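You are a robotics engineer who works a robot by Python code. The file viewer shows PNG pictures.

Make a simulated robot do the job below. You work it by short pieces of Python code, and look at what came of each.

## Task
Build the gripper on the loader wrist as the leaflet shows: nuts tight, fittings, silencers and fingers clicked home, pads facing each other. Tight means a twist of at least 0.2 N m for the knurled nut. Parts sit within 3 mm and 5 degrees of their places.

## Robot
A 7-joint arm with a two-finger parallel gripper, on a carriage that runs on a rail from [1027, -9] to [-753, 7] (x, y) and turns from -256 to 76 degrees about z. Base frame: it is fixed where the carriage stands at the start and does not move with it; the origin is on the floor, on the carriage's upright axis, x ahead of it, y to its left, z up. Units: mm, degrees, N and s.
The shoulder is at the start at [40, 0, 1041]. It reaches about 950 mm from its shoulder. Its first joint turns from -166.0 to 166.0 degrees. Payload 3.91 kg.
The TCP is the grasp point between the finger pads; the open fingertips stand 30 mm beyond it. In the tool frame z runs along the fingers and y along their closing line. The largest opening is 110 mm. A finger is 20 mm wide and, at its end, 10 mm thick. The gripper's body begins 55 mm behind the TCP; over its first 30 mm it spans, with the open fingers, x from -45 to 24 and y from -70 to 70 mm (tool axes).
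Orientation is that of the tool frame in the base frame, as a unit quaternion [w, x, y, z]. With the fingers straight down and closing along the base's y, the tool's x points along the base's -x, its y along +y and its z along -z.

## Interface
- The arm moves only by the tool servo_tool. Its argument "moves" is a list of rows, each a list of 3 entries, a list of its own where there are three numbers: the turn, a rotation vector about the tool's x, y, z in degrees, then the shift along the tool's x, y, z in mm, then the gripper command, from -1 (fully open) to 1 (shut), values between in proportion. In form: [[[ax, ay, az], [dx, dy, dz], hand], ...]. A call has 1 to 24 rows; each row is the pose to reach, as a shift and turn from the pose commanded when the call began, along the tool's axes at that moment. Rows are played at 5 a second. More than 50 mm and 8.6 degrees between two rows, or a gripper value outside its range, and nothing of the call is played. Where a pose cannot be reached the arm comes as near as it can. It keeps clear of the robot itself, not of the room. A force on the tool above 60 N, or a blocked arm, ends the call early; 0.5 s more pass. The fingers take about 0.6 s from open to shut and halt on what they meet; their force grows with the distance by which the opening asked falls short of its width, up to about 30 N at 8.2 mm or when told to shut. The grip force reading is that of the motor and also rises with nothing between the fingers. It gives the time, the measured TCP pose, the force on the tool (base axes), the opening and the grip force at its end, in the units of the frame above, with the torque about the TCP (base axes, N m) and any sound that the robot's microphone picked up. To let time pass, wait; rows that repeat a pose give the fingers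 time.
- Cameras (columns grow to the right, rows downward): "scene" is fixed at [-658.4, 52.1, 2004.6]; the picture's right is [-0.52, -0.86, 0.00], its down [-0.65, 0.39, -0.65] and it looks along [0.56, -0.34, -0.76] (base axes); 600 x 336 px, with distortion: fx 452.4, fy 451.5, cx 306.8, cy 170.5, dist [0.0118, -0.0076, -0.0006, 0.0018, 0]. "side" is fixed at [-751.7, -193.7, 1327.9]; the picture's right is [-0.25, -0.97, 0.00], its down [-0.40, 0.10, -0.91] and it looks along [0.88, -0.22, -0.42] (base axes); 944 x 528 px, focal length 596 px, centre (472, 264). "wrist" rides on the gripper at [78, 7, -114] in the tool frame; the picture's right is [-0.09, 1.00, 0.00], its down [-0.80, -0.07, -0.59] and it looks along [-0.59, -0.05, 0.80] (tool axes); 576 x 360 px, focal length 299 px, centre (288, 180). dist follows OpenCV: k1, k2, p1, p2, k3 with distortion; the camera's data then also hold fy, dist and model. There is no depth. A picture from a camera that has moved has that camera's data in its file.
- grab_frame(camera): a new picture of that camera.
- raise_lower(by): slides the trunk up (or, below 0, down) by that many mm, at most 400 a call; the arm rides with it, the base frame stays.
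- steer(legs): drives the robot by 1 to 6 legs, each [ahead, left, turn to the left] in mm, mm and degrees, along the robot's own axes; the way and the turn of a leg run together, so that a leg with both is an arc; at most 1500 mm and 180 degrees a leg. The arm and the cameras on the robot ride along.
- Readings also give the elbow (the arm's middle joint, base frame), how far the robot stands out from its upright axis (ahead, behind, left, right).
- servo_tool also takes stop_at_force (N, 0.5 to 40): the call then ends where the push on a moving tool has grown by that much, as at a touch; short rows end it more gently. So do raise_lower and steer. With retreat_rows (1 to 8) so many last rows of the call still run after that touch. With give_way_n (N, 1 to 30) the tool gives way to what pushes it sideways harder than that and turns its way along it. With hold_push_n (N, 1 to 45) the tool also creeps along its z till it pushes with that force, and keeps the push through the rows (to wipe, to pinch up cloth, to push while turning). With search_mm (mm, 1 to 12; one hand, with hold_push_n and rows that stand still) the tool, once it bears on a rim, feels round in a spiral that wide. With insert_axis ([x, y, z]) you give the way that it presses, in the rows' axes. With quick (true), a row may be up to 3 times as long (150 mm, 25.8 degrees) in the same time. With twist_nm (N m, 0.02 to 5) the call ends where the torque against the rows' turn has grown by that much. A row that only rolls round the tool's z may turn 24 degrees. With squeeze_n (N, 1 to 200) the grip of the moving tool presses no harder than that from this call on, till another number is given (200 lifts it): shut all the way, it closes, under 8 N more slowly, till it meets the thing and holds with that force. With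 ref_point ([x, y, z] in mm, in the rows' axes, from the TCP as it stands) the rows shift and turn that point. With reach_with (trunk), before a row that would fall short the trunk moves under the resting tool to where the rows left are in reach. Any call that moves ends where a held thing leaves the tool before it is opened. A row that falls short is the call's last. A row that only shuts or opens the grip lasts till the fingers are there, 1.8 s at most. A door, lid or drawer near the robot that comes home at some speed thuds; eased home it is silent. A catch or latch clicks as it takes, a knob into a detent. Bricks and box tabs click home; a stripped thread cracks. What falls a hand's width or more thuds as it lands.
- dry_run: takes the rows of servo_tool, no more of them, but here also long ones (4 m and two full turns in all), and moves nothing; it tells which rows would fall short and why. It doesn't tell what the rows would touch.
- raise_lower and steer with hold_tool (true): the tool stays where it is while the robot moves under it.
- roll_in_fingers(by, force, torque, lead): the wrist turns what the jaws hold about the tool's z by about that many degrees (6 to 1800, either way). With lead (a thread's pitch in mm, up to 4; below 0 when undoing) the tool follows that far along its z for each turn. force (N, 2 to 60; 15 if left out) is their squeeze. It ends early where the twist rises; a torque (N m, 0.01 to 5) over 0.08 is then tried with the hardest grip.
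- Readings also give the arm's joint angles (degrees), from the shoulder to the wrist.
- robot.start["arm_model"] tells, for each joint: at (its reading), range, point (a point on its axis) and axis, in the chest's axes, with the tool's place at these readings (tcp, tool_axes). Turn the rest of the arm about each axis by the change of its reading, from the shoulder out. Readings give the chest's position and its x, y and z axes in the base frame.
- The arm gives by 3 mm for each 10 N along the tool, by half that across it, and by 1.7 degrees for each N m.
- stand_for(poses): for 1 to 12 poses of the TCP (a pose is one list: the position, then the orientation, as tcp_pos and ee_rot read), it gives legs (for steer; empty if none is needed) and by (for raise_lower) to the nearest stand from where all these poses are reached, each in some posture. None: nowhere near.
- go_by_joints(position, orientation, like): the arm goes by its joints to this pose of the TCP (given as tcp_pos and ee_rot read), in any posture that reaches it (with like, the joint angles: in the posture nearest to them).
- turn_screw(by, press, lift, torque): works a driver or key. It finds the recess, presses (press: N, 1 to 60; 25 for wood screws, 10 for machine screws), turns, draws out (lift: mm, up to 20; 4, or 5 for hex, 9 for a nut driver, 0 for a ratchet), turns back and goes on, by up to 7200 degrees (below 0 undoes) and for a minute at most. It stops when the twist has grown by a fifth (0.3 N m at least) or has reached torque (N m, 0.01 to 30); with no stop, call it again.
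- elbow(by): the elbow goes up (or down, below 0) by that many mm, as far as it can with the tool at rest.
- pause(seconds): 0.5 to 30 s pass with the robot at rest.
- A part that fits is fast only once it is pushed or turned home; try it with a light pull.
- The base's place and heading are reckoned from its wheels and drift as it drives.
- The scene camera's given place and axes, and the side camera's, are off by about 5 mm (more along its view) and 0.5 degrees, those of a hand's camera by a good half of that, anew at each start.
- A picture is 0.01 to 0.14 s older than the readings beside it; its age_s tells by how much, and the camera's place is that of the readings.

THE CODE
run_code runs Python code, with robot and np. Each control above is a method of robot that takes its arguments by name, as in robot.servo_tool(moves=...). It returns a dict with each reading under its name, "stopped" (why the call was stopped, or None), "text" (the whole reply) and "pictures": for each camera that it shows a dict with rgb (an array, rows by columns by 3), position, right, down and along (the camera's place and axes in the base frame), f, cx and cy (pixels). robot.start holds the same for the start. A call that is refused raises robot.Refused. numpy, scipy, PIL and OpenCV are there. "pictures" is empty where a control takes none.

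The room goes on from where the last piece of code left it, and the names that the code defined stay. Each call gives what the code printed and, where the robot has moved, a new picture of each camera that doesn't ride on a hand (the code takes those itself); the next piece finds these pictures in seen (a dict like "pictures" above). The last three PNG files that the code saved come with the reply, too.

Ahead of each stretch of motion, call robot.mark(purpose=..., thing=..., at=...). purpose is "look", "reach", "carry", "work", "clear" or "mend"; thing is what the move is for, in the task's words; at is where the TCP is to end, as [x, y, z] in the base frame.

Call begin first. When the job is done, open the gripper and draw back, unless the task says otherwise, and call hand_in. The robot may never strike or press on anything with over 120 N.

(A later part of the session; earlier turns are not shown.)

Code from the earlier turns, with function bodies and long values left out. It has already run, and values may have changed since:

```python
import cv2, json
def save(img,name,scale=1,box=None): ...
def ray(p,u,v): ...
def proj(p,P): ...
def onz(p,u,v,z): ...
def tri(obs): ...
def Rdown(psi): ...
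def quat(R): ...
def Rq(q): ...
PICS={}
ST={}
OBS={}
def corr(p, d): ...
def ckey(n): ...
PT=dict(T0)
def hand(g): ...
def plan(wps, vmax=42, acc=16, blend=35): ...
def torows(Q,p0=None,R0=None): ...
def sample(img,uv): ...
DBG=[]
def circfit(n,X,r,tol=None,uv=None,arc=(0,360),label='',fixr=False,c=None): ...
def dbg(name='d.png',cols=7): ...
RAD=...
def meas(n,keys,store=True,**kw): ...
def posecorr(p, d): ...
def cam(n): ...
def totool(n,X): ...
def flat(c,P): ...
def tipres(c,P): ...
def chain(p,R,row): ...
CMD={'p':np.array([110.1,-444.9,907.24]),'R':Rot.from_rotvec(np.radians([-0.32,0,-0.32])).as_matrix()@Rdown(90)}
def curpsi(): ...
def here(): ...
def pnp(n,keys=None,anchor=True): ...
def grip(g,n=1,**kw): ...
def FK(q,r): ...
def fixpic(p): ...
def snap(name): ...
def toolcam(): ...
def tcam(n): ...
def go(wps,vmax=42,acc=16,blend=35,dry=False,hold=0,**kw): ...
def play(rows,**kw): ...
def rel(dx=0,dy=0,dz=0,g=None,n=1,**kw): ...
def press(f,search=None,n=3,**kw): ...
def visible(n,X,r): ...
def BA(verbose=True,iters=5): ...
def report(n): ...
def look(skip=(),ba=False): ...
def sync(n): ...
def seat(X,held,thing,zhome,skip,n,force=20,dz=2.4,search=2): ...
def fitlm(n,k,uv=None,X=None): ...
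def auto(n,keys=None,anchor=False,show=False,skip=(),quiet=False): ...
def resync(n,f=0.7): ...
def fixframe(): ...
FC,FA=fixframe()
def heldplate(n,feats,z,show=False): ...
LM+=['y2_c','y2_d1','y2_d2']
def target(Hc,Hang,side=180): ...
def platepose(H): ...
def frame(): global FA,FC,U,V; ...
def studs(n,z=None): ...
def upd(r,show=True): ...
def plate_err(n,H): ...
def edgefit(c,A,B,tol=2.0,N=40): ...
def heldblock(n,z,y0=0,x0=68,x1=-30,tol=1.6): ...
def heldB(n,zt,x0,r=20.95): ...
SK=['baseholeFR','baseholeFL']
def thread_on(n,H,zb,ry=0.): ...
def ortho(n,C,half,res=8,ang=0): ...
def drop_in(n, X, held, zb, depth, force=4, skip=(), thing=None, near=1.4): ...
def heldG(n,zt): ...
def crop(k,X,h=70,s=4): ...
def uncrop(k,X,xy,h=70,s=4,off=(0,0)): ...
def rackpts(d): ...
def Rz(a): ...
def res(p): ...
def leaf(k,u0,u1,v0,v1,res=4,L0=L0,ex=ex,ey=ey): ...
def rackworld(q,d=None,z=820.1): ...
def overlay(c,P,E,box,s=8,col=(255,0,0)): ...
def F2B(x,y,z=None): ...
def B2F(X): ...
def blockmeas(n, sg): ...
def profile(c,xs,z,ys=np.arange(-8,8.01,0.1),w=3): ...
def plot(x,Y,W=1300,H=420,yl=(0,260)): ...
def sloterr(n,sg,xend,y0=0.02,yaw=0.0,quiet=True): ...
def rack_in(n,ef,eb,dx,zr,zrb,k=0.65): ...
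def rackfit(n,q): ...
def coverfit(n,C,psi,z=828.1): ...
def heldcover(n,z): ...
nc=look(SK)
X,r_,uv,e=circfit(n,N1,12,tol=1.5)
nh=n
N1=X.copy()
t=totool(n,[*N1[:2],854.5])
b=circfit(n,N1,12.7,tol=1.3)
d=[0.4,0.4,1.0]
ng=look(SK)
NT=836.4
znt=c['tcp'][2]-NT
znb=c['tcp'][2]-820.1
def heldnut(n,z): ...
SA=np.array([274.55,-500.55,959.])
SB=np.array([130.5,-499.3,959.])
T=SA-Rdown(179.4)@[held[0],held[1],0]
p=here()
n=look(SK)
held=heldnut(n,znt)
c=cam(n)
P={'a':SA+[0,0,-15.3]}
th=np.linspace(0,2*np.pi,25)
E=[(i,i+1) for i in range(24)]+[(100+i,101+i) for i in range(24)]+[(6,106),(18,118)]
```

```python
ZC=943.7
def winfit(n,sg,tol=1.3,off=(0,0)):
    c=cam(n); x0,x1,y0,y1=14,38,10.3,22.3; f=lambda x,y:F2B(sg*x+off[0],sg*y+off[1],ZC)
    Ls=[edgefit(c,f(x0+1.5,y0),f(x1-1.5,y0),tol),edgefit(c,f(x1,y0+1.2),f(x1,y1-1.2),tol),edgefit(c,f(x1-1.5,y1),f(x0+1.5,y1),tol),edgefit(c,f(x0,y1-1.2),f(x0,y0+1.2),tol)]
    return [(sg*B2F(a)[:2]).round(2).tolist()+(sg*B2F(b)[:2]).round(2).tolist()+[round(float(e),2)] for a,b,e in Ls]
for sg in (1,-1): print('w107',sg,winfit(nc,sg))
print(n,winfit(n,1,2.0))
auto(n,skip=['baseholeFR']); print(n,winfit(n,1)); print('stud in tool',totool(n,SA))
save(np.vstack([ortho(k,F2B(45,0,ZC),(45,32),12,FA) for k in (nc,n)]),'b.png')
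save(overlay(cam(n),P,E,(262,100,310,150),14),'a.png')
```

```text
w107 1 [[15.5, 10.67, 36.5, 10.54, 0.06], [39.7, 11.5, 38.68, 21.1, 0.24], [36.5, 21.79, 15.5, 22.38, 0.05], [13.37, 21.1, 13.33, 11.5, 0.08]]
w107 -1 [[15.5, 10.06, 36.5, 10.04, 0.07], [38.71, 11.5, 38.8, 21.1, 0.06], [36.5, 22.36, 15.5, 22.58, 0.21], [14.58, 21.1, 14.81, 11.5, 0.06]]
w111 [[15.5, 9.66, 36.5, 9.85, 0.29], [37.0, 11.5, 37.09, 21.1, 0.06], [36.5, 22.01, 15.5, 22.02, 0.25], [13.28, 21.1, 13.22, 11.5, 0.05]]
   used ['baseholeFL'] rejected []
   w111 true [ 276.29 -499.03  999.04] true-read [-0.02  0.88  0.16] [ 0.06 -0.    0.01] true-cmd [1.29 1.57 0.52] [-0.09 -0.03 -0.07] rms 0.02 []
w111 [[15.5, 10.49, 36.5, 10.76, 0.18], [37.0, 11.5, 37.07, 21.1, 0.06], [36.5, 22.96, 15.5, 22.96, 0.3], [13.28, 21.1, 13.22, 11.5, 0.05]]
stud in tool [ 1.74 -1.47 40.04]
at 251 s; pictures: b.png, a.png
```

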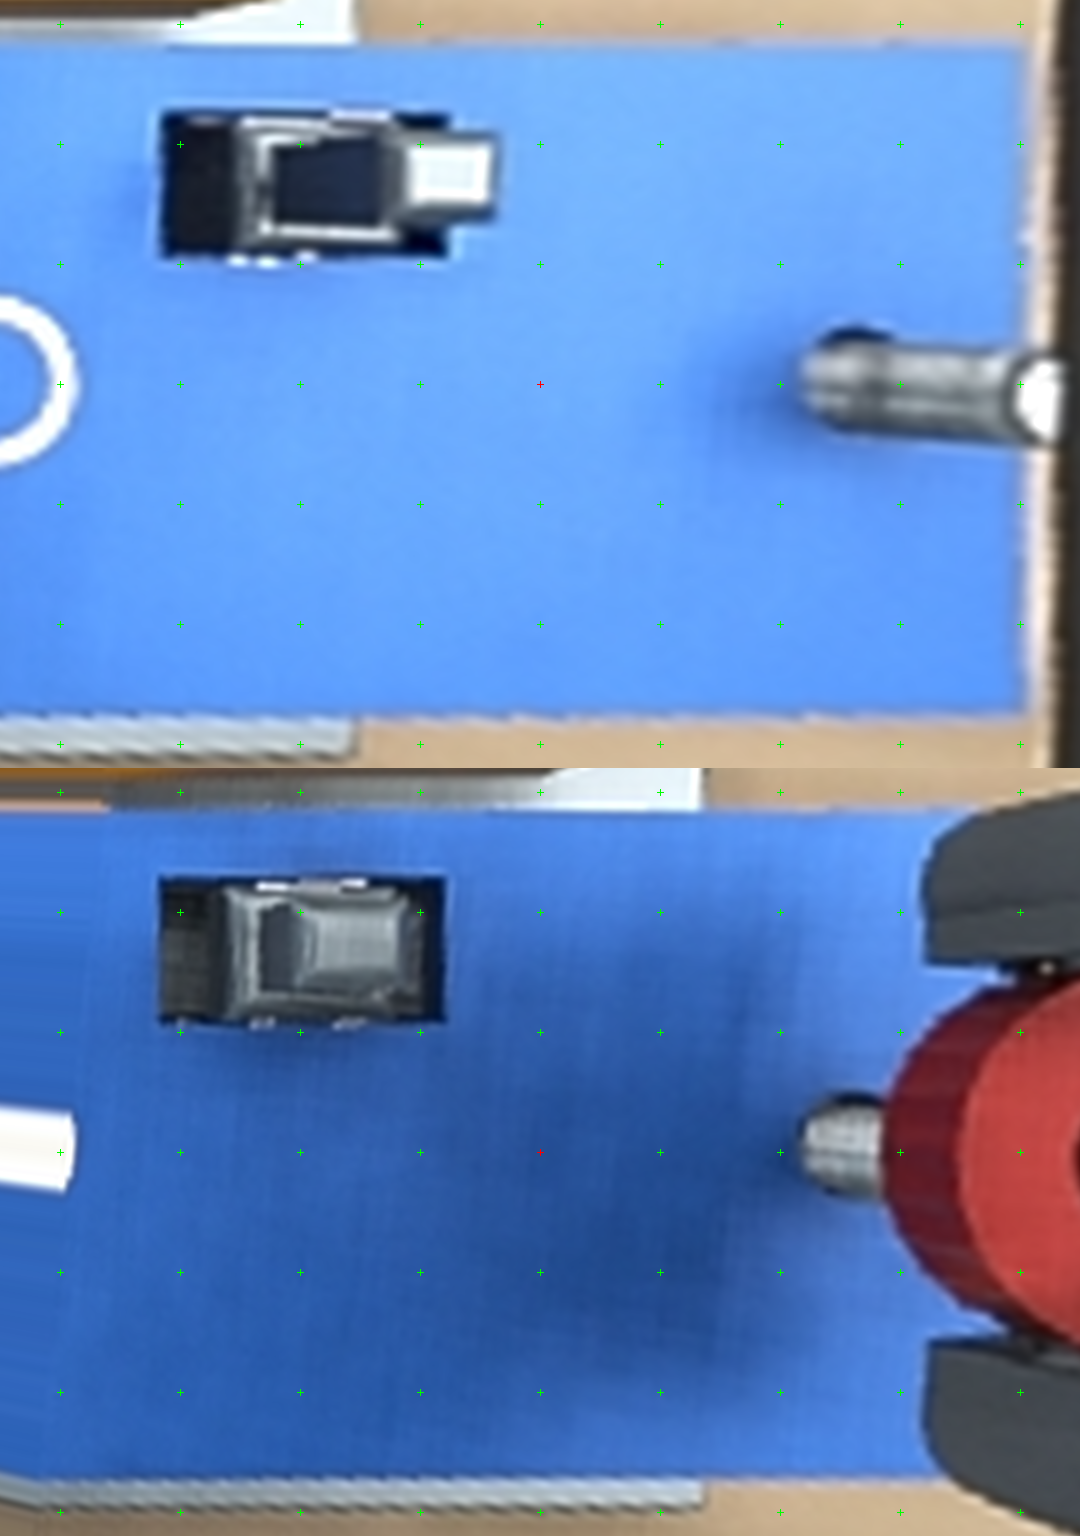

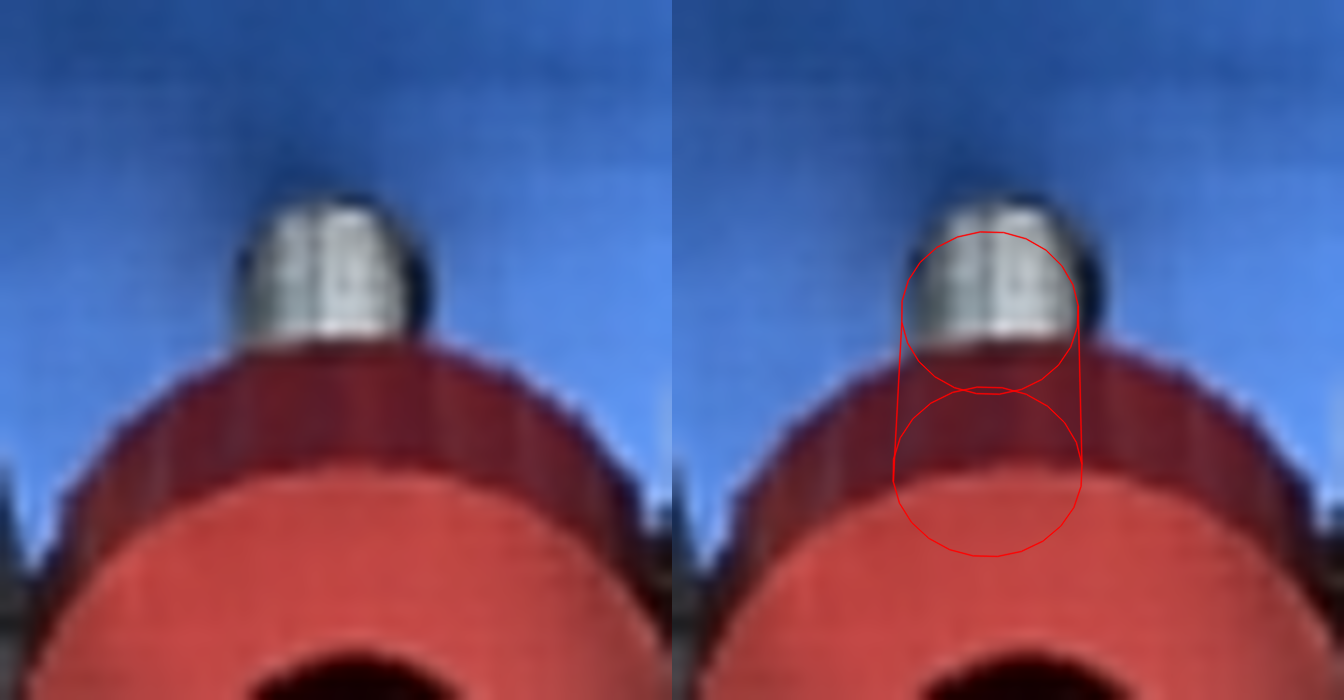

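```python
SA2=SA+[-0.3,0.2,0]; SKA=['baseholeFR']
def nut_on(n,X,held,zb,skip):
    t=totool(n,X); d=t[:2]-held; g=t[2]-zb
    play([[[0,0,0],[0.78*d[0],0.78*d[1],z],1] for z in (0.55*(g-1.6),g-1.6)])
    n=look(skip); t=totool(n,X); d=t[:2]-held; g=t[2]-zb; print('   residual',d,'gap',g)
    k=0.6 if np.hypot(*d)>0.3 else 0
    zz=[0.3]+list(np.arange(1.4,g+11,1.1))
    r=play([[[0,0,0],[k*d[0],k*d[1],z],1] for z in zz],stop_at_force=3)
    n=look(skip); t=totool(n,X); print('   off',t[:2]-held,'depth',zb-t[2]); return r,n,zb-t[2]
r,n,dep=nut_on(n,SA2,held,znb,SKA)
heldnut(n,znt)
save(PICS[n]['rgb'],'a.png',6,(220,80,360,200))
```

```text
t 251.8 tcp [ 274.1 -501.9  995.6] psi 179.31 tilt 0.11 F [-0.1, -0.1, -0.2] T [0.02, 0.02, -0.02] gap 24.8 gf 30.2 stop: 
   rows 2 read-cmd [ 0.37 -0.27  1.  ] rot [-0.11  0.   -0.09]
   used ['baseholeFL'] rejected []
   w112 true [ 274.28 -501.17  994.71] true-read [-0.07  0.07 -0.01] [0. 0. 0.] true-cmd [0.55 0.45 0.11] [-0.09 -0.02 -0.07] rms 0.00 []
   residual [-0.39  0.82] gap 1.1905368573235435
t 254.6 tcp [ 275.6 -500.4  984.9] psi 179.43 tilt 0.11 F [0.6, -1.3, -0.1] T [-0.03, -0.03, 0.01] gap 24.8 gf 30.3 stop: stopped in row 11: the force on the tool changed by as much as was asked; t
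   rows 11 read-cmd [1.63 0.73 0.  ] rot [-0.11  0.    0.03]
   used ['baseholeFL'] rejected []
   w113 true [ 275.08 -500.71  984.19] true-read [-0.38 -0.26 -0.21] [-0.02  0.02  0.01] true-cmd [ 1.11  0.42 -0.71] [-0.15  0.05  0.04] rms 0.01 []
   off [0.38 0.37] depth 9.329813960154599
   nut [ 0.59  0.07 18.22] r 12.64 e 0.06 hole [ 0.41  0.05 18.22] r 5.07 e 0.07
at 255 s; pictures: scene, side, a.png
```

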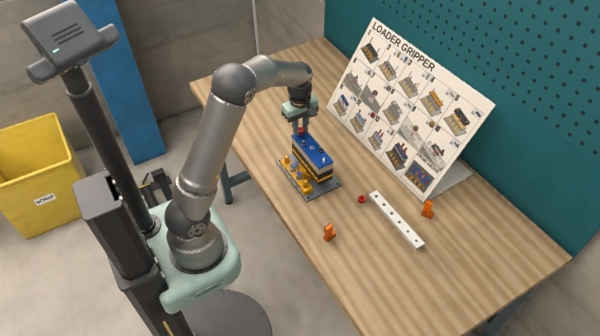

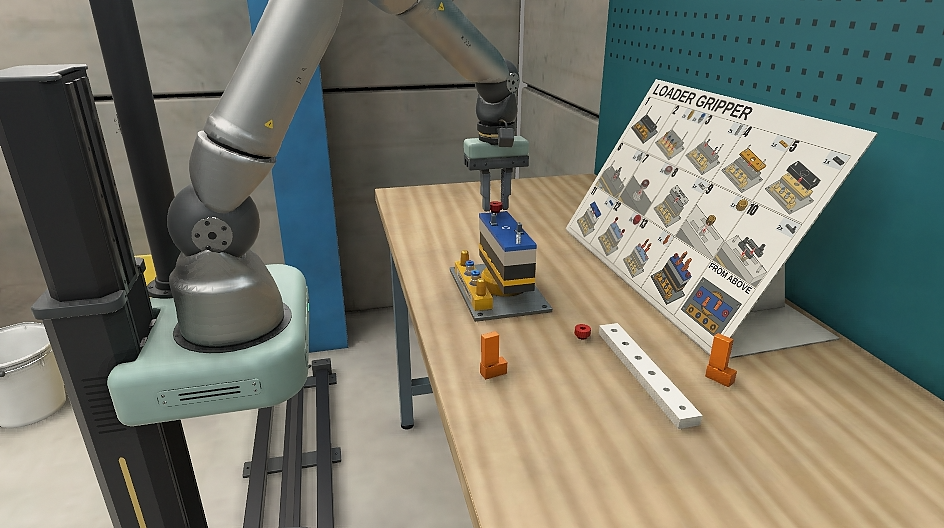

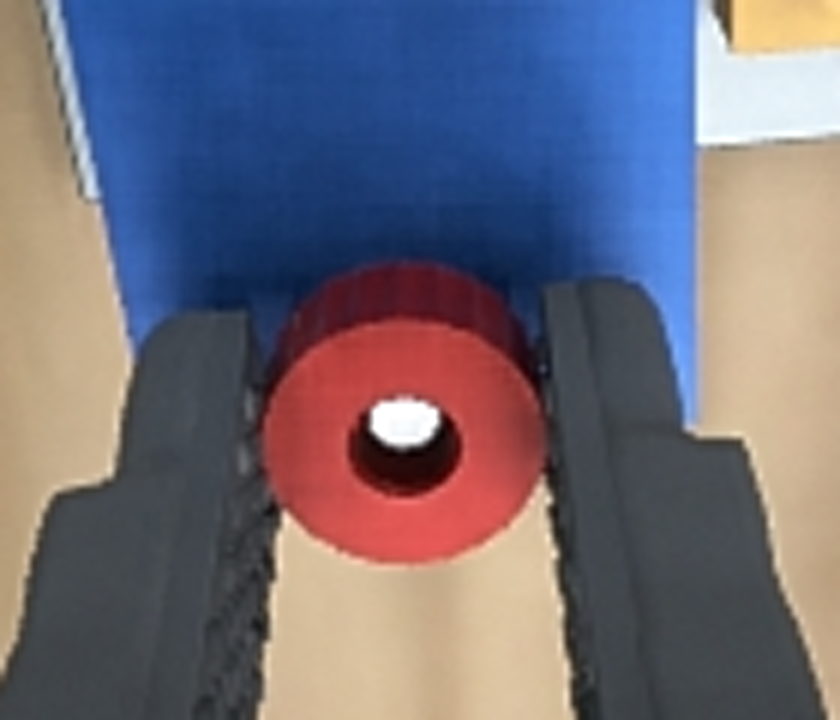

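```python
a=circfit(n,[0.6,0.2,totool(n,SA2)[2]],3.3,tol=0.9,arc=(110,250),fixr=True,c=tcam(n)); print(a); DBG.clear()
robot.mark(purpose='work',thing='knurled nut',at=[274.4,-500.4,978.3])
z0=ST['p'][2]
rows=[[[0,0,0],[0,0,0],1]]+[[[0,0,a_],[0,0,0],1] for a_ in (12,32,56,80,104,124,135)]
r=play(rows,hold_push_n=4,twist_nm=0.25)
print(r['text'])
n=look(SKA); print(cam(n)['tcp'],totool(n,SA2)); heldnut(n,znt)
save(PICS[n]['rgb'],'a.png',2.5)
```

```text
(array([-0.26, -0.03, 25.19]), 3.3, array([287.33, 149.33]), np.float64(0.051094629993404306))
t 256.7 tcp [ 274.9 -501.5  983.4] psi 44.56 tilt 0.26 F [-3.3, -0.2, 4.8] T [0.02, 0.01, 0.07] gap 24.8 gf 30.3 stop: 
   rows 8 read-cmd [-0.5  -0.03  1.44] rot [0.17 0.19 0.16]
clock: 256.7
tcp_pos: [274.9, -501.5, 983.4]
ee_rot: [-0.002, 0.925, 0.379, -0.001]
contact_force: [-3.3, -0.2, 4.8]
torque: [0.02, 0.01, 0.07]
finger_gap: 24.8
grasp_force: 30.3
joint angles: [-26.9, 23.8, -4.6, 103.0, 2.0, 53.5, 66.3]
elbow: [164.8, -209.2, 1370.1]
joints allow a turn about the tool's z of: [150.0, -290.0]
trunk travel left (down, up): [-485.0, 105.0]
robot x, y, heading: [82.7, 0.8, -90.6]
stands out: [555.0, 209.0, 1153.0, 1047.0]
chest position: [83.7, -0.7, 1039.9]
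chest axes: [[-0.0107, -0.9999, 0.0002], [0.9999, -0.0107, 0.0002], [-0.0002, 0.0002, 1.0]]
   used ['ft2'] rejected [('baseholeNL', 5.44, 1.1), ('ft3', 8.0, 0.18)]
   w114 true [ 273.87 -501.27  983.08] true-read [-0.11 -0.25  0.04] [-0.01  0.01  0.01] true-cmd [-1.52  0.2   1.12] [0.09 0.26 0.15] rms 0.00 []
[ 273.87 -501.27  983.08] [ 0.97 -0.29 24.08]
   nut [ 0.68  0.04 18.22] r 12.60 e 0.12 hole [ 0.28  0.07 18.22] r 5.12 e 0.10
at 257 s; pictures: scene, side, a.png
```

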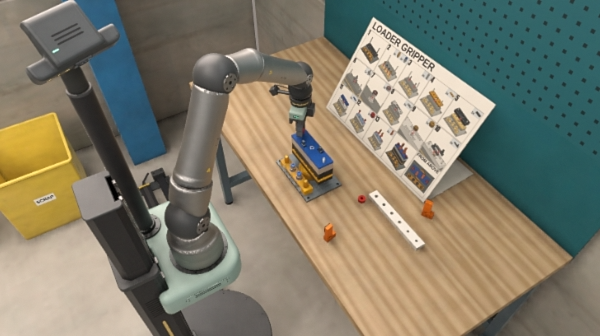

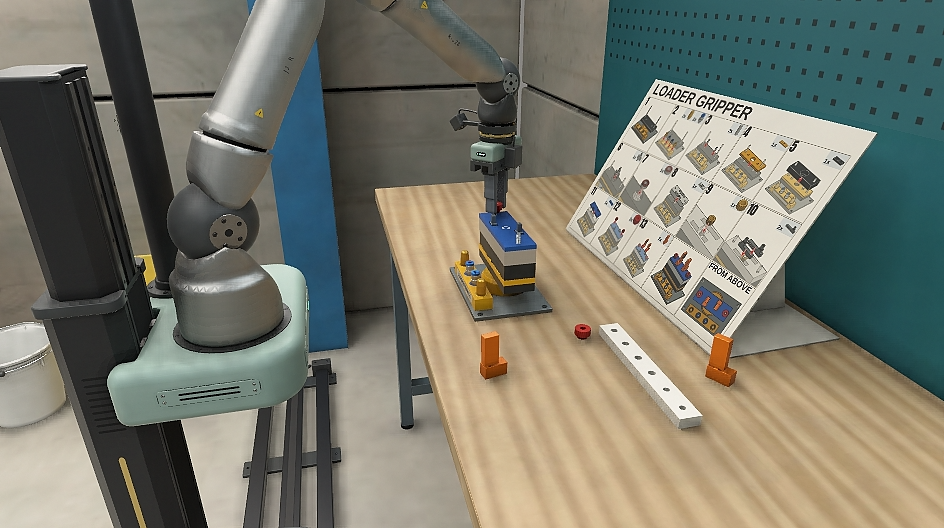

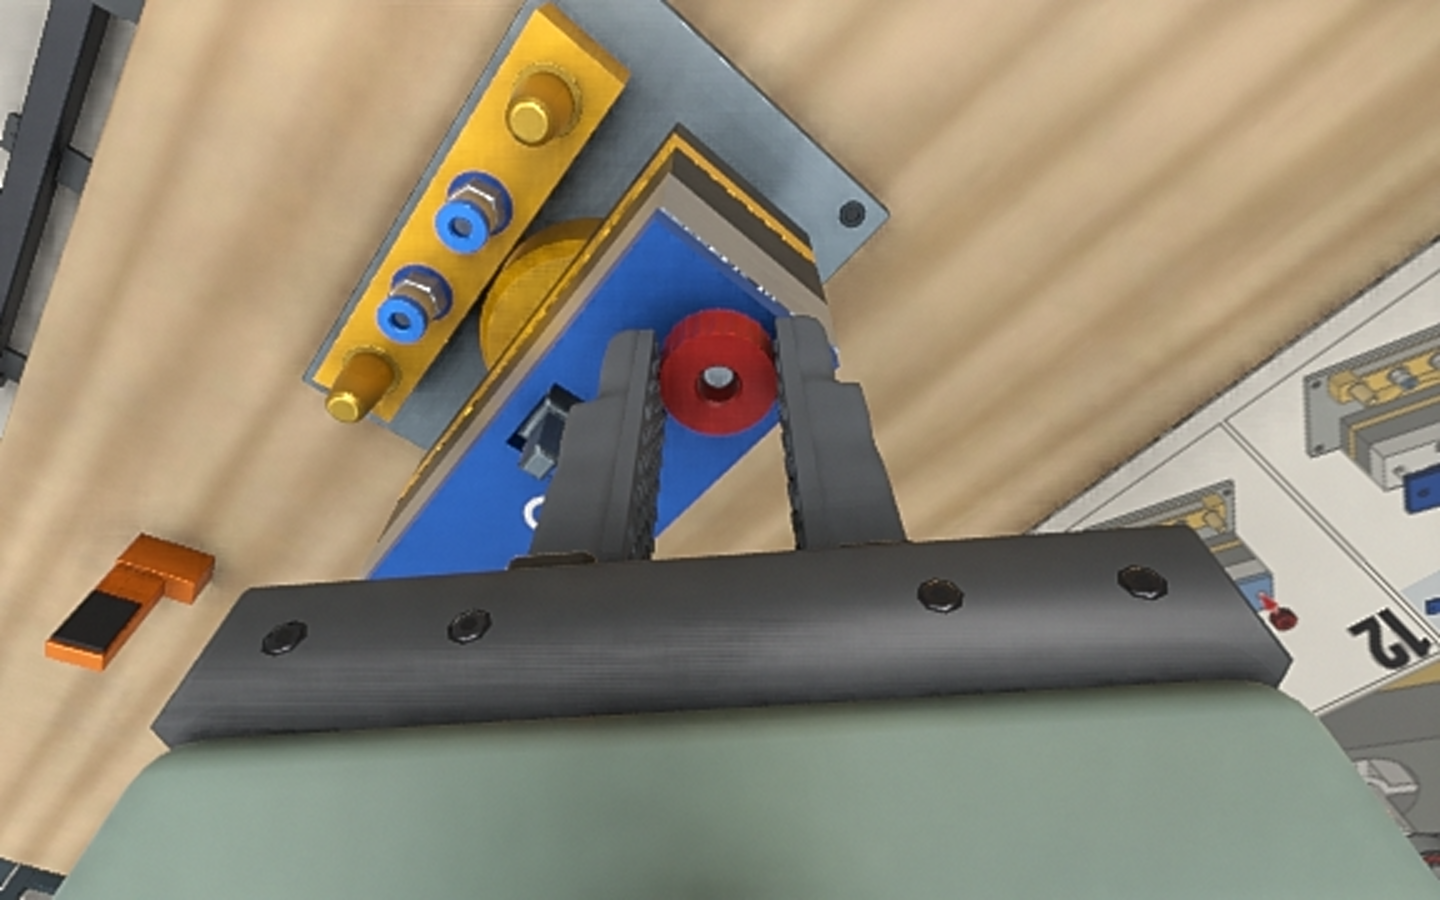

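```python
def nutheight(n,X):
    # height of the nut's top from its known radius
    c=cam(n); out=[]
    for z in (959.,966.):
        a=circfit(n,[X[0],X[1],X[2]],12.66,tol=1.6); DBG.clear(); break
    o=c['position']; P=o+(a[0]-o)*12.66/a[1]
    d=(a[0]-o); s=((np.array(X[:2])-o[:2])@d[:2])/(d[:2]@d[:2]); Q=o+d*s
    print('   nut top by size',P.round(2),'by axis',Q.round(2),'e %.2f'%a[3]); return Q
nutheight(n,[*SA2[:2],964.8])
r=upd(robot.roll_in_fingers(by=720,lead=1.25,torque=0.35,force=15)); print(r['text'])
CMD['p']=ST['p'].copy(); CMD['R']=ST['R'].copy()
n=look(SKA); sync(n); print(cam(n)['tcp'],totool(n,SA2)); nutheight(n,[*SA2[:2],962.5])
save(PICS[n]['rgb'],'a.png',6,(220,80,360,200))
```

```text
nut top by size [ 273.84 -501.17  963.96] by axis [ 274.49 -500.64  965.32] e 0.11
t 301.7 tcp [ 274.  -500.5  980.8] psi 43.54 tilt 0.26 F [0.7, 0.9, 0.6] T [-0.03, 0.0, -0.01] gap 40.0 gf 0.1 stop: 
   | mean force: [0.08, 0.34, 0.03]
   | fingers rolled: 720.0
   | strokes: 6
clock: 301.7
tcp_pos: [274.0, -500.5, 980.8]
ee_rot: [-0.001, 0.929, 0.371, -0.002]
contact_force: [0.7, 0.9, 0.6]
mean force: [0.08, 0.34, 0.03]
torque: [-0.03, 0.0, -0.01]
finger_gap: 40.0
grasp_force: 0.1
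joint angles: [-39.4, 25.1, -20.5, 103.2, 10.4, 53.6, 60.3]
elbow: [193.2, -197.9, 1368.5]
trunk travel left (down, up): [-485.0, 105.0]
robot x, y, heading: [82.7, 0.8, -90.6]
stands out: [555.0, 209.0, 1153.0, 1047.0]
chest position: [83.9, -0.9, 1039.9]
chest axes: [[-0.0107, -0.9999, 0.0], [0.9999, -0.0107, 0.0], [0.0, 0.0, 1.0]]
fingers rolled: 720.0
strokes: 6
   used ['ft2', 'ft3'] rejected [('baseholeNL', 6.8, 0.96)]
   w115 true [ 274.3  -500.48  980.55] true-read [ 0.24 -0.5  -0.17] [-0.02 -0.02  0.05] true-cmd [ 0.3   0.02 -0.25] [-0.02 -0.02  0.09] rms 0.05 []
[ 274.3  -500.48  980.55] [ 0.12 -0.07 21.55]
   nut top by size [ 274.39 -500.44  962.42] by axis [ 274.35 -500.47  962.33] e 0.14
at 302 s; pictures: scene, side, a.png
```

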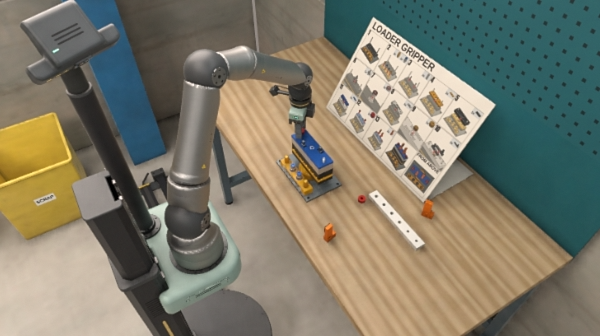

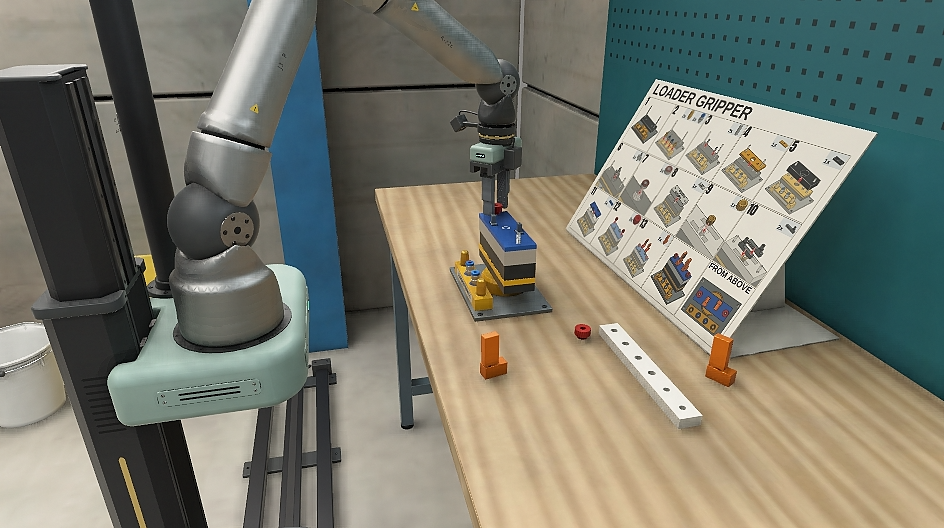

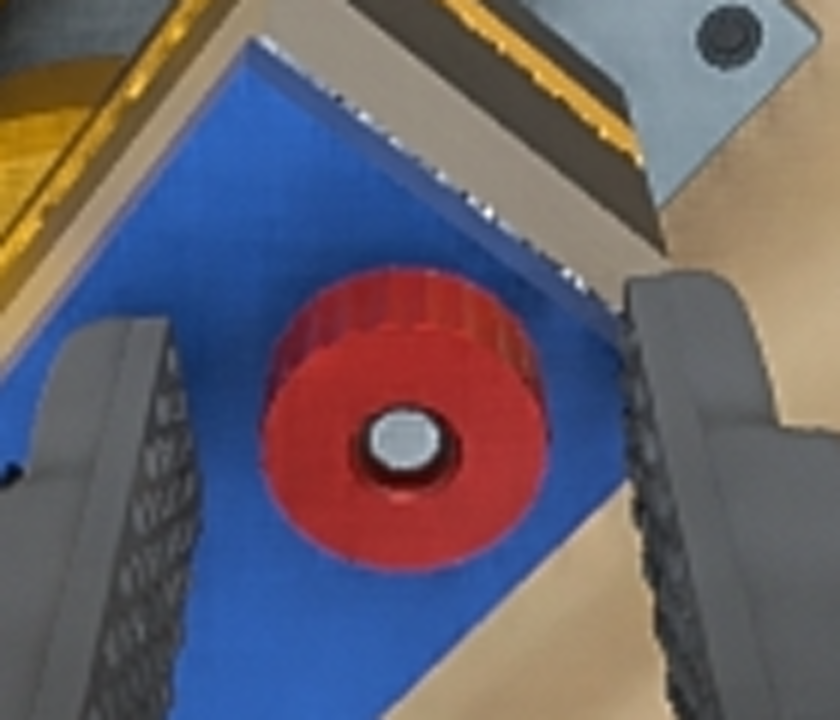

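```python
r=upd(robot.roll_in_fingers(by=1080,lead=1.25,torque=0.35,force=15)); print(r['text'])
CMD['p']=ST['p'].copy(); CMD['R']=ST['R'].copy()
n=look(SKA); sync(n); print(cam(n)['tcp'],totool(n,SA2)); nutheight(n,[*SA2[:2],960.2])
save(PICS[n]['rgb'],'a.png',2.5)
```

```text
t 346.1 tcp [ 274.9 -501.4  978.6] psi -39.77 tilt 0.36 F [0.6, 0.7, 0.1] T [0.0, 0.01, 0.0] gap 39.1 gf 0.1 stop: the twist at the wrist rose to the torque asked for
   | mean force: [-0.34, 0.29, 0.17]
   | fingers rolled: 644.0
   | strokes: 6
   | stopped: the twist at the wrist rose to the torque asked for
clock: 346.1
tcp_pos: [274.9, -501.4, 978.6]
ee_rot: [-0.003, 0.94, -0.34, 0.001]
contact_force: [0.6, 0.7, 0.1]
mean force: [-0.34, 0.29, 0.17]
torque: [0.0, 0.01, 0.0]
finger_gap: 39.1
grasp_force: 0.1
joint angles: [-53.4, 29.0, -39.5, 103.4, 22.3, 55.8, 133.9]
elbow: [235.1, -187.0, 1358.2]
trunk travel left (down, up): [-485.0, 105.0]
robot x, y, heading: [82.7, 0.8, -90.6]
stands out: [578.0, 209.0, 1153.0, 1047.0]
chest position: [83.9, -0.9, 1039.9]
chest axes: [[-0.0107, -0.9999, 0.0], [0.9999, -0.0107, 0.0], [0.0, 0.0, 1.0]]
fingers rolled: 644.0
strokes: 6
stopped: the twist at the wrist rose to the torque asked for
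   used ['baseholeNR', 'wh1', 'baseholeFL'] rejected [('nut2', 4.26, 0.19), ('ft2', 8.0, 0.28), ('ft3', 8.0, 0.42)]
   w116 true [ 275.   -500.91  978.95] true-read [-0.07 -0.17  0.07] [-0.02  0.05  0.03] true-cmd [0.1  0.49 0.35] [ 0.    0.02 -0.04] rms 0.14 []
[ 275.   -500.91  978.95] [-0.93  0.17 19.95]
   nut top by size [ 274.59 -500.42  959.75] by axis [ 274.39 -500.21  959.28] e 0.08
at 346 s; pictures: scene, side, a.png
```

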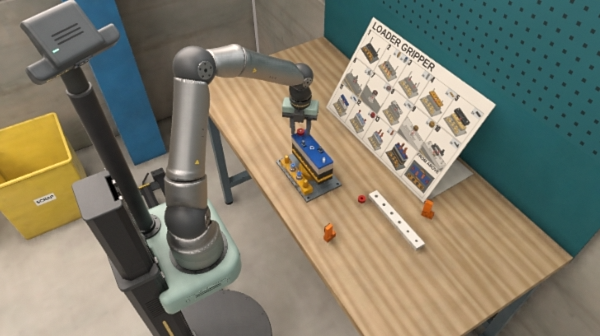

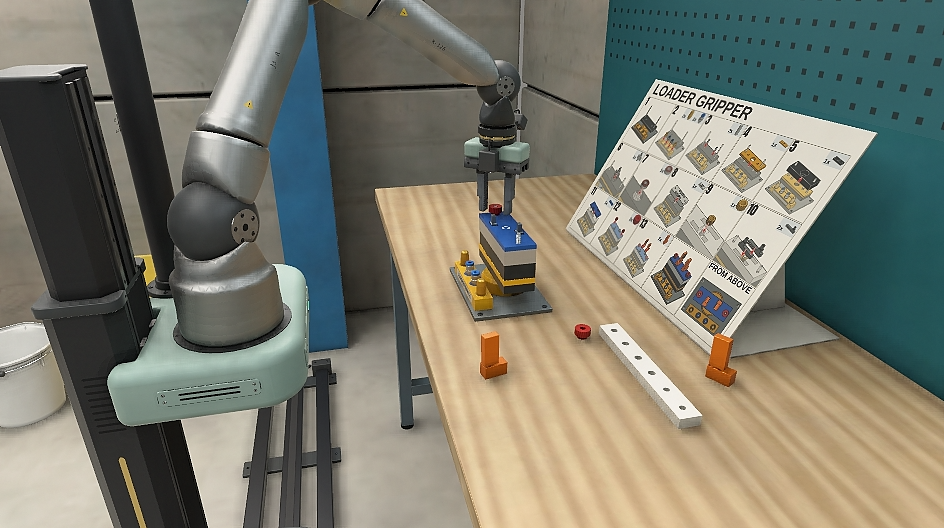

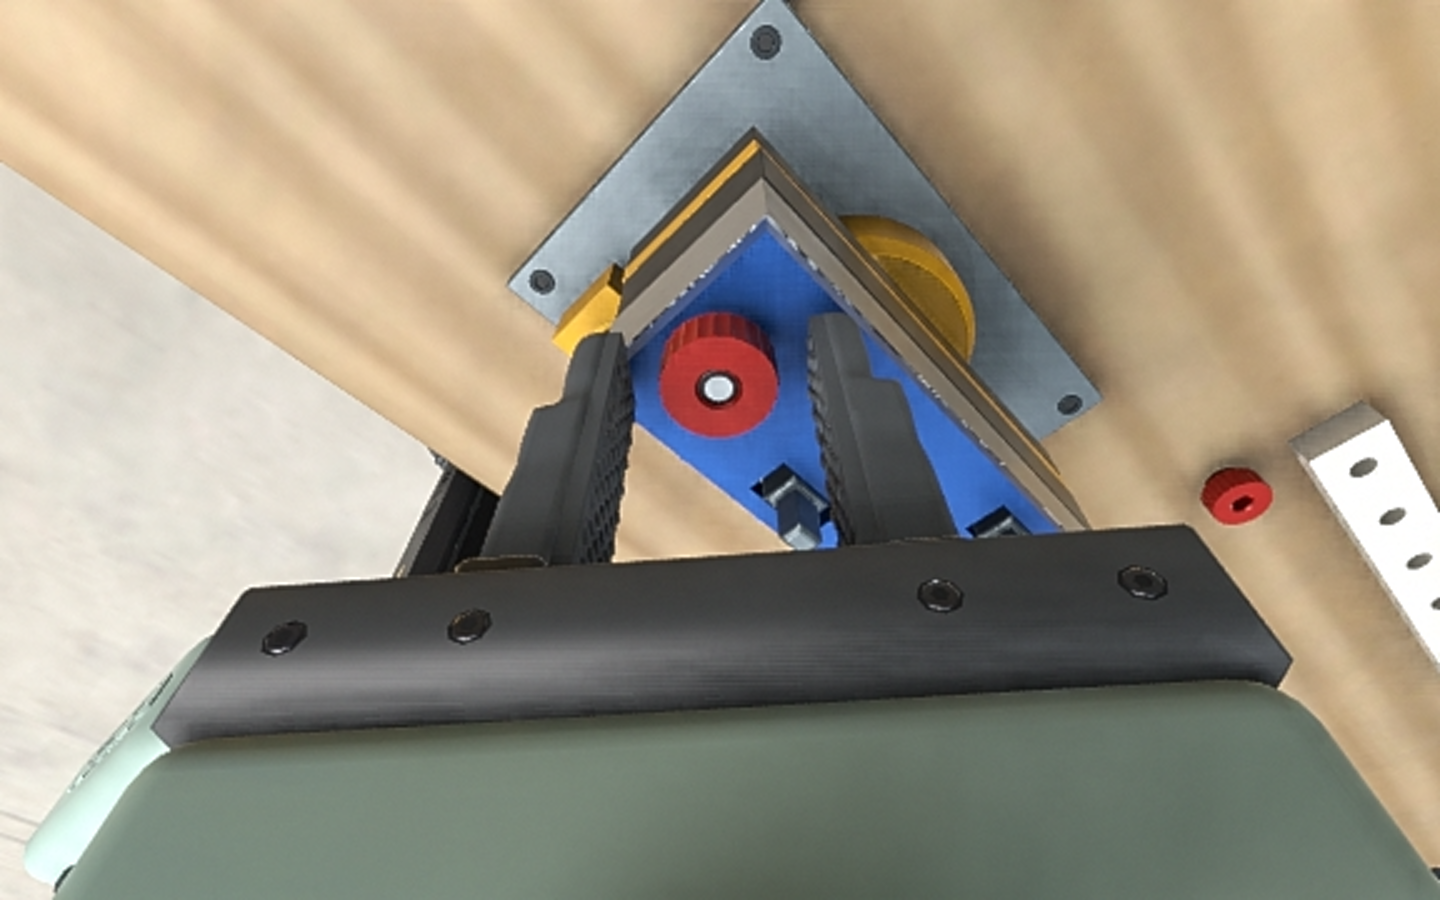

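```python
ST['g']=39.3; ST['psi']=-39.8
N2=np.array([8.92,-572.24,836.4])
robot.mark(purpose='clear',thing='knurled nut',at=[274.5,-500.6,1008.])
play([[[0,0,0],[0,0,z],hand(39)] for z in (-5,-18,-30)])
robot.mark(purpose='reach',thing='knurled nut',at=[float(N2[0]),float(N2[1]),854.5])
go([(230,-514,1018,-22,39),(100,-548,1005,40,38),(N2[0]+6,N2[1]+2,945,78,38),(N2[0],N2[1],905,85,38),(N2[0],N2[1],876,85,38,30)])
LM.remove('nut2')
n=look(SKA)
X,r_,uv,e=circfit(n,N2,12.66,tol=2.5); print(X,r_,e); DBG.clear()
print(totool(n,X))
save(PICS[n]['rgb'],'a.png',2.5)
```

```text
t 347.2 tcp [ 273.9 -501.7 1010. ] psi -39.77 tilt 0.36 F [1.0, 0.2, -0.3] T [0.03, 0.02, -0.02] gap 39.1 gf 0.1 stop: 
   rows 3 read-cmd [-0.99 -0.64  1.05] rot [-0.   -0.02  0.04]
t 351.3 tcp [   7.6 -571.1  876.5] psi 84.97 tilt 0.16 F [0.7, 0.0, -0.4] T [-0.01, 0.0, -0.01] gap 38.1 gf 0.1 stop: 
   rows 19 read-cmd [-1.32  1.14  0.5 ] rot [-0.01 -0.16 -0.03]
   used ['baseholeNR', 'wh6'] rejected [('wh1', 5.52, 0.04)]
   w117 true [   7.46 -570.81  875.74] true-read [ 0.25 -0.21 -0.56] [ 0.01 -0.06 -0.03] true-cmd [-1.46  1.43 -0.26] [ 0.06 -0.22 -0.05] rms 0.01 []
[   9.09 -571.76  836.4 ] 12.657020664947998 0.1230374538016008
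[-0.86  1.56 39.34]
at 351 s; pictures: scene, side, a.png
```

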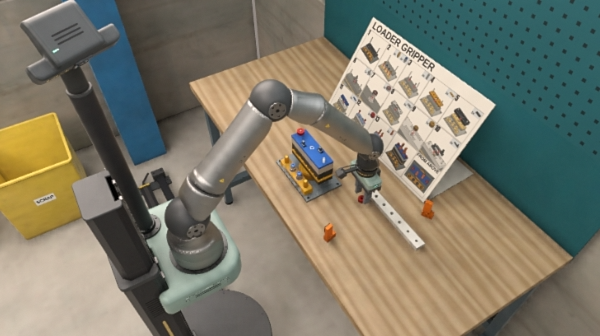

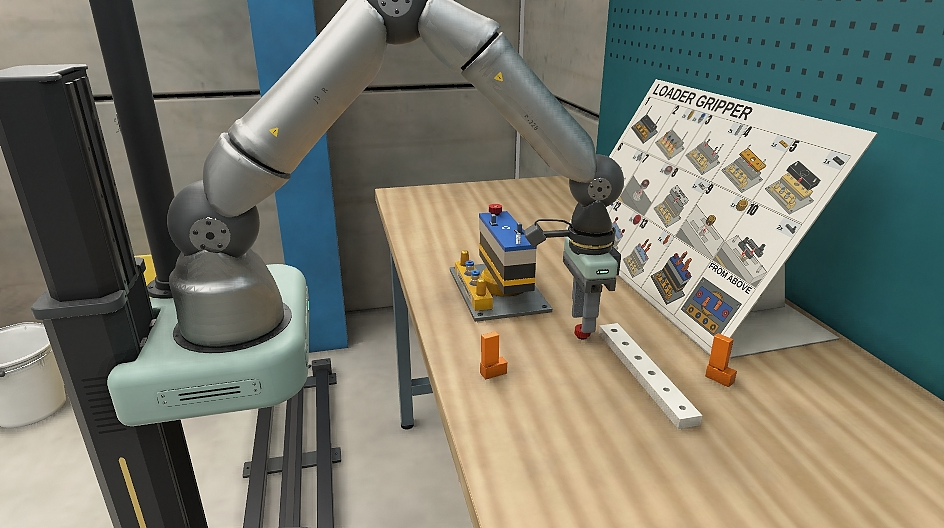

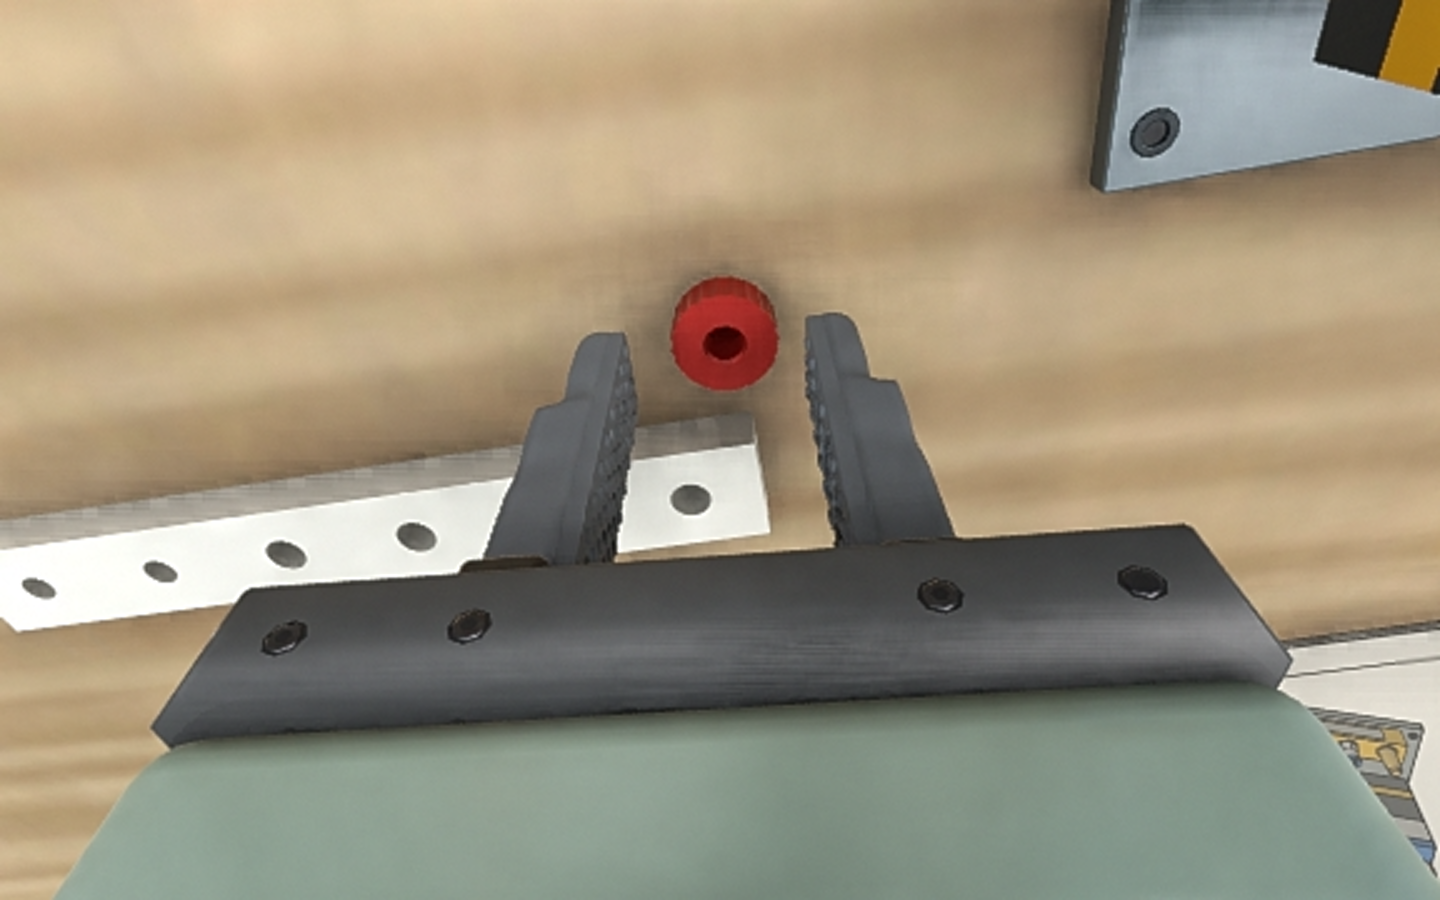

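```python
N2=X.copy(); t=totool(n,[*N2[:2],855.3])
play([[[0,0,0],[0.8*t[0]*k,0.8*t[1]*k,t[2]*f],hand(g)] for k,f,g in ((0.7,0.3,37),(1,0.72,34),(1,1,33))])
n=look(SKA); X,r_,uv,e=circfit(n,N2,12.66,tol=1.5); DBG.clear(); t=totool(n,[*X[:2],854.5]); print(r_,e,t)
assert np.abs(t).max()<3
d=list(0.8*t)
play([[[0,0,0],d,hand(29.5)]]+[[[0,0,0],d,1]]*3)
ng=look(SKA); c=cam(ng); znt=c['tcp'][2]-NT; znb=c['tcp'][2]-820.1
held=heldnut(ng,znt); print(c['tcp'],znt,znb)
assert 23<ST['r']['finger_gap']<26
resync(ng,0.5)
SB=np.array([130.45,-499.2,959.])
T=SB-Rdown(140)@[held[0],held[1],0]
robot.mark(purpose='carry',thing='knurled nut',at=[float(T[0]),float(T[1]),988.])
p=here()
go([(p[0],p[1],880,None,0,16),(36,-555,995,108,0),(T[0],T[1],1016,140,0),(T[0],T[1],959+5+znb,140,0,12)],vmax=38,acc=14,blend=25)
n=look(['baseholeFR','baseholeFL']); held=heldnut(n,znt); print('stud in tool',totool(n,SB))
save(PICS[n]['rgb'],'b.png',2.5)
P={}
for i,a in enumerate(th): P[i]=SB+[4*np.cos(a),4*np.sin(a),-15.3]; P[100+i]=SB+[4*np.cos(a),4*np.sin(a),0]
save(overlay(cam(n),P,E[:-2],(262,100,310,150),14),'a.png')
```

```text
t 352.2 tcp [   8.1 -571.2  854.5] psi 84.97 tilt 0.16 F [-0.5, -0.1, 0.0] T [-0.01, -0.03, 0.02] gap 32.5 gf 0.1 stop: 
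   rows 3 read-cmd [-2.06  1.82 -1.06] rot [-0.01 -0.16 -0.03]
   used ['baseholeNR'] rejected []
   w118 true [   8.42 -571.44  854.89] true-read [0.29 0.06 0.14] [ 0.   -0.01 -0.  ] true-cmd [-1.74  1.57 -0.67] [ 0.05 -0.16 -0.05] rms 0.00 []
12.736851622548325 0.11543630185927611 [-0.57  0.25  0.39]
t 353.3 tcp [  10.3 -571.9  854.1] psi 84.97 tilt 0.16 F [0.1, -0.2, 0.3] T [0.0, -0.03, 0.06] gap 23.0 gf 30.2 stop: 
   | mean force: [-0.03, 0.16, 0.07]
   rows 4 read-cmd [-0.02  1.59 -1.15] rot [-0.01 -0.16 -0.03]
   used ['baseholeNR'] rejected []
   w119 true [   9.7  -572.17  854.71] true-read [-0.55 -0.55 -0.1 ] [-0.01  0.01 -0.01] true-cmd [-0.63  1.32 -0.53] [ 0.03 -0.13 -0.02] rms 0.01 []
   nut [-0.3   0.04 18.31] r 12.72 e 0.14 hole [-0.49 -0.01 18.31] r 5.03 e 0.14
[   9.7  -572.17  854.71] 18.310894434518445 34.6108944345184
Traceback (most recent call last):
  File "code117", line 10, in <module>
    assert 23<ST['r']['finger_gap']<26
           ^^^^^^^^^^^^^^^^^^^^^^^^^^^
AssertionError
at 353 s; pictures: scene, side
```

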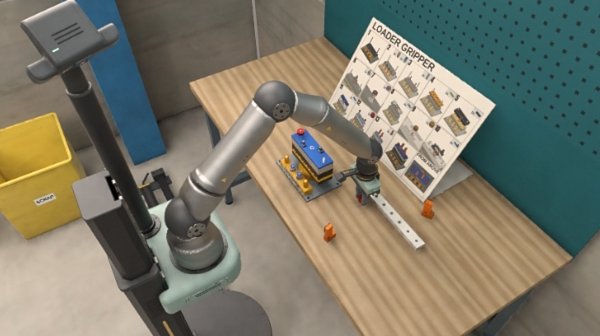

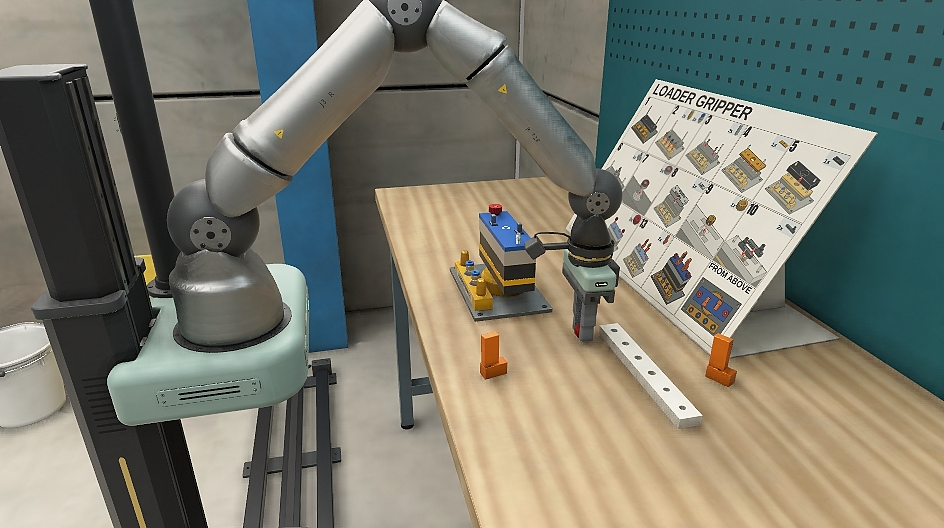

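```python
save(np.hstack([cv2.resize(PICS[k]['rgb'][100:200,230:350],None,fx=6,fy=6,interpolation=cv2.INTER_CUBIC) for k in ('w110',ng)]),'a.png')
```

```text
at 353 s; pictures: a.png
```

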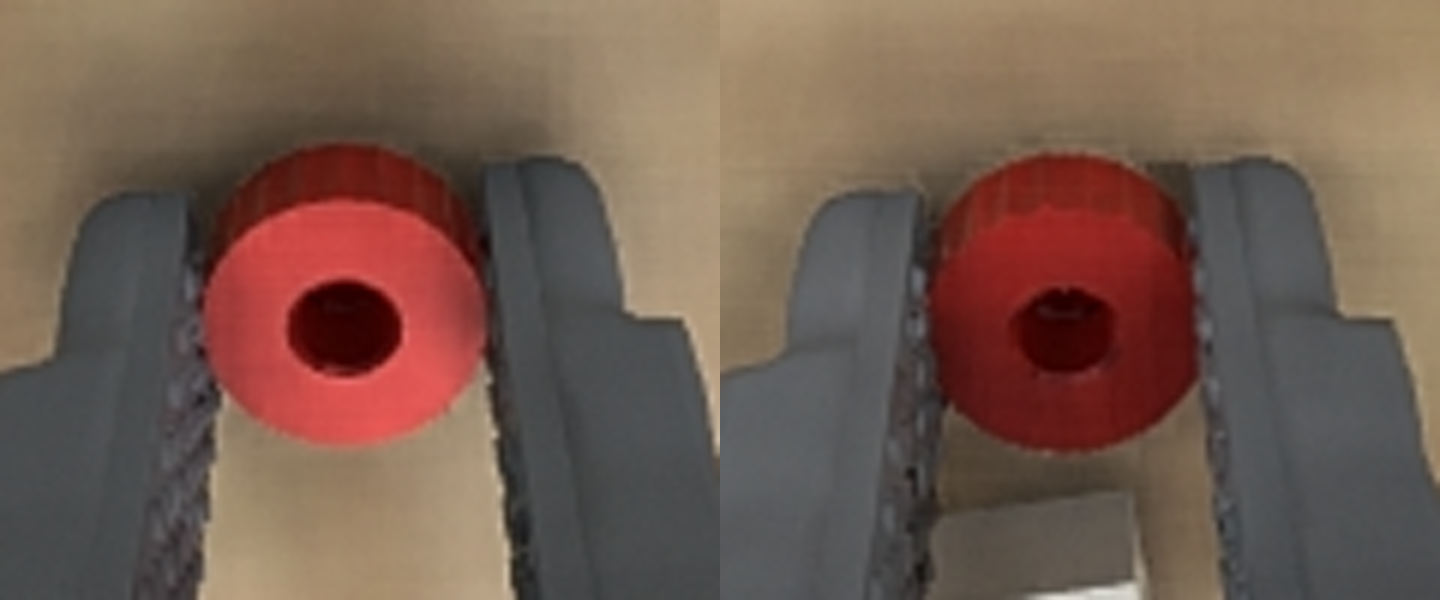

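```python
resync(ng,0.5)
SB=np.array([130.45,-499.2,959.])
T=SB-Rdown(140)@[held[0],held[1],0]
robot.mark(purpose='carry',thing='knurled nut',at=[float(T[0]),float(T[1]),988.])
p=here()
go([(p[0],p[1],880,None,0,16),(36,-555,995,108,0),(T[0],T[1],1016,140,0),(T[0],T[1],959+5+znb,140,0,12)],vmax=38,acc=14,blend=25)
SKB=['baseholeFR','baseholeFL']
n=look(SKB); held=heldnut(n,znt); print('stud in tool',totool(n,SB))
save(PICS[n]['rgb'],'b.png',2.5)
P={}
for i,a in enumerate(th): P[i]=SB+[4*np.cos(a),4*np.sin(a),-15.3]; P[100+i]=SB+[4*np.cos(a),4*np.sin(a),0]
save(overlay(cam(n),P,E[:-2],(262,100,310,150),14),'a.png')
```

```text
t 356.1 tcp [ 130.1 -498.7  998.3] psi 140.12 tilt 0.00 F [-0.4, 1.0, 0.0] T [0.01, -0.01, -0.02] gap 23.0 gf 29.5 stop: 
   rows 12 read-cmd [-0.04  0.26 -0.31] rot [ 0.   -0.    0.12]
   used ['baseholeNR', 'ft2', 'ft3'] rejected [('wh1', 5.51, 0.07)]
   w120 true [ 130.3  -498.93  999.  ] true-read [-0.14 -0.71 -0.09] [-0.03  0.08 -0.06] true-cmd [0.16 0.03 0.39] [ 0.01  0.06 -0.01] rms 0.12 []
   nut [-0.46  0.1  18.31] r 12.66 e 0.24 hole [-0.57  0.02 18.31] r 5.15 e 0.06
stud in tool [-0.33 -0.09 40.  ]
at 356 s; pictures: scene, side, b.png, a.png
```

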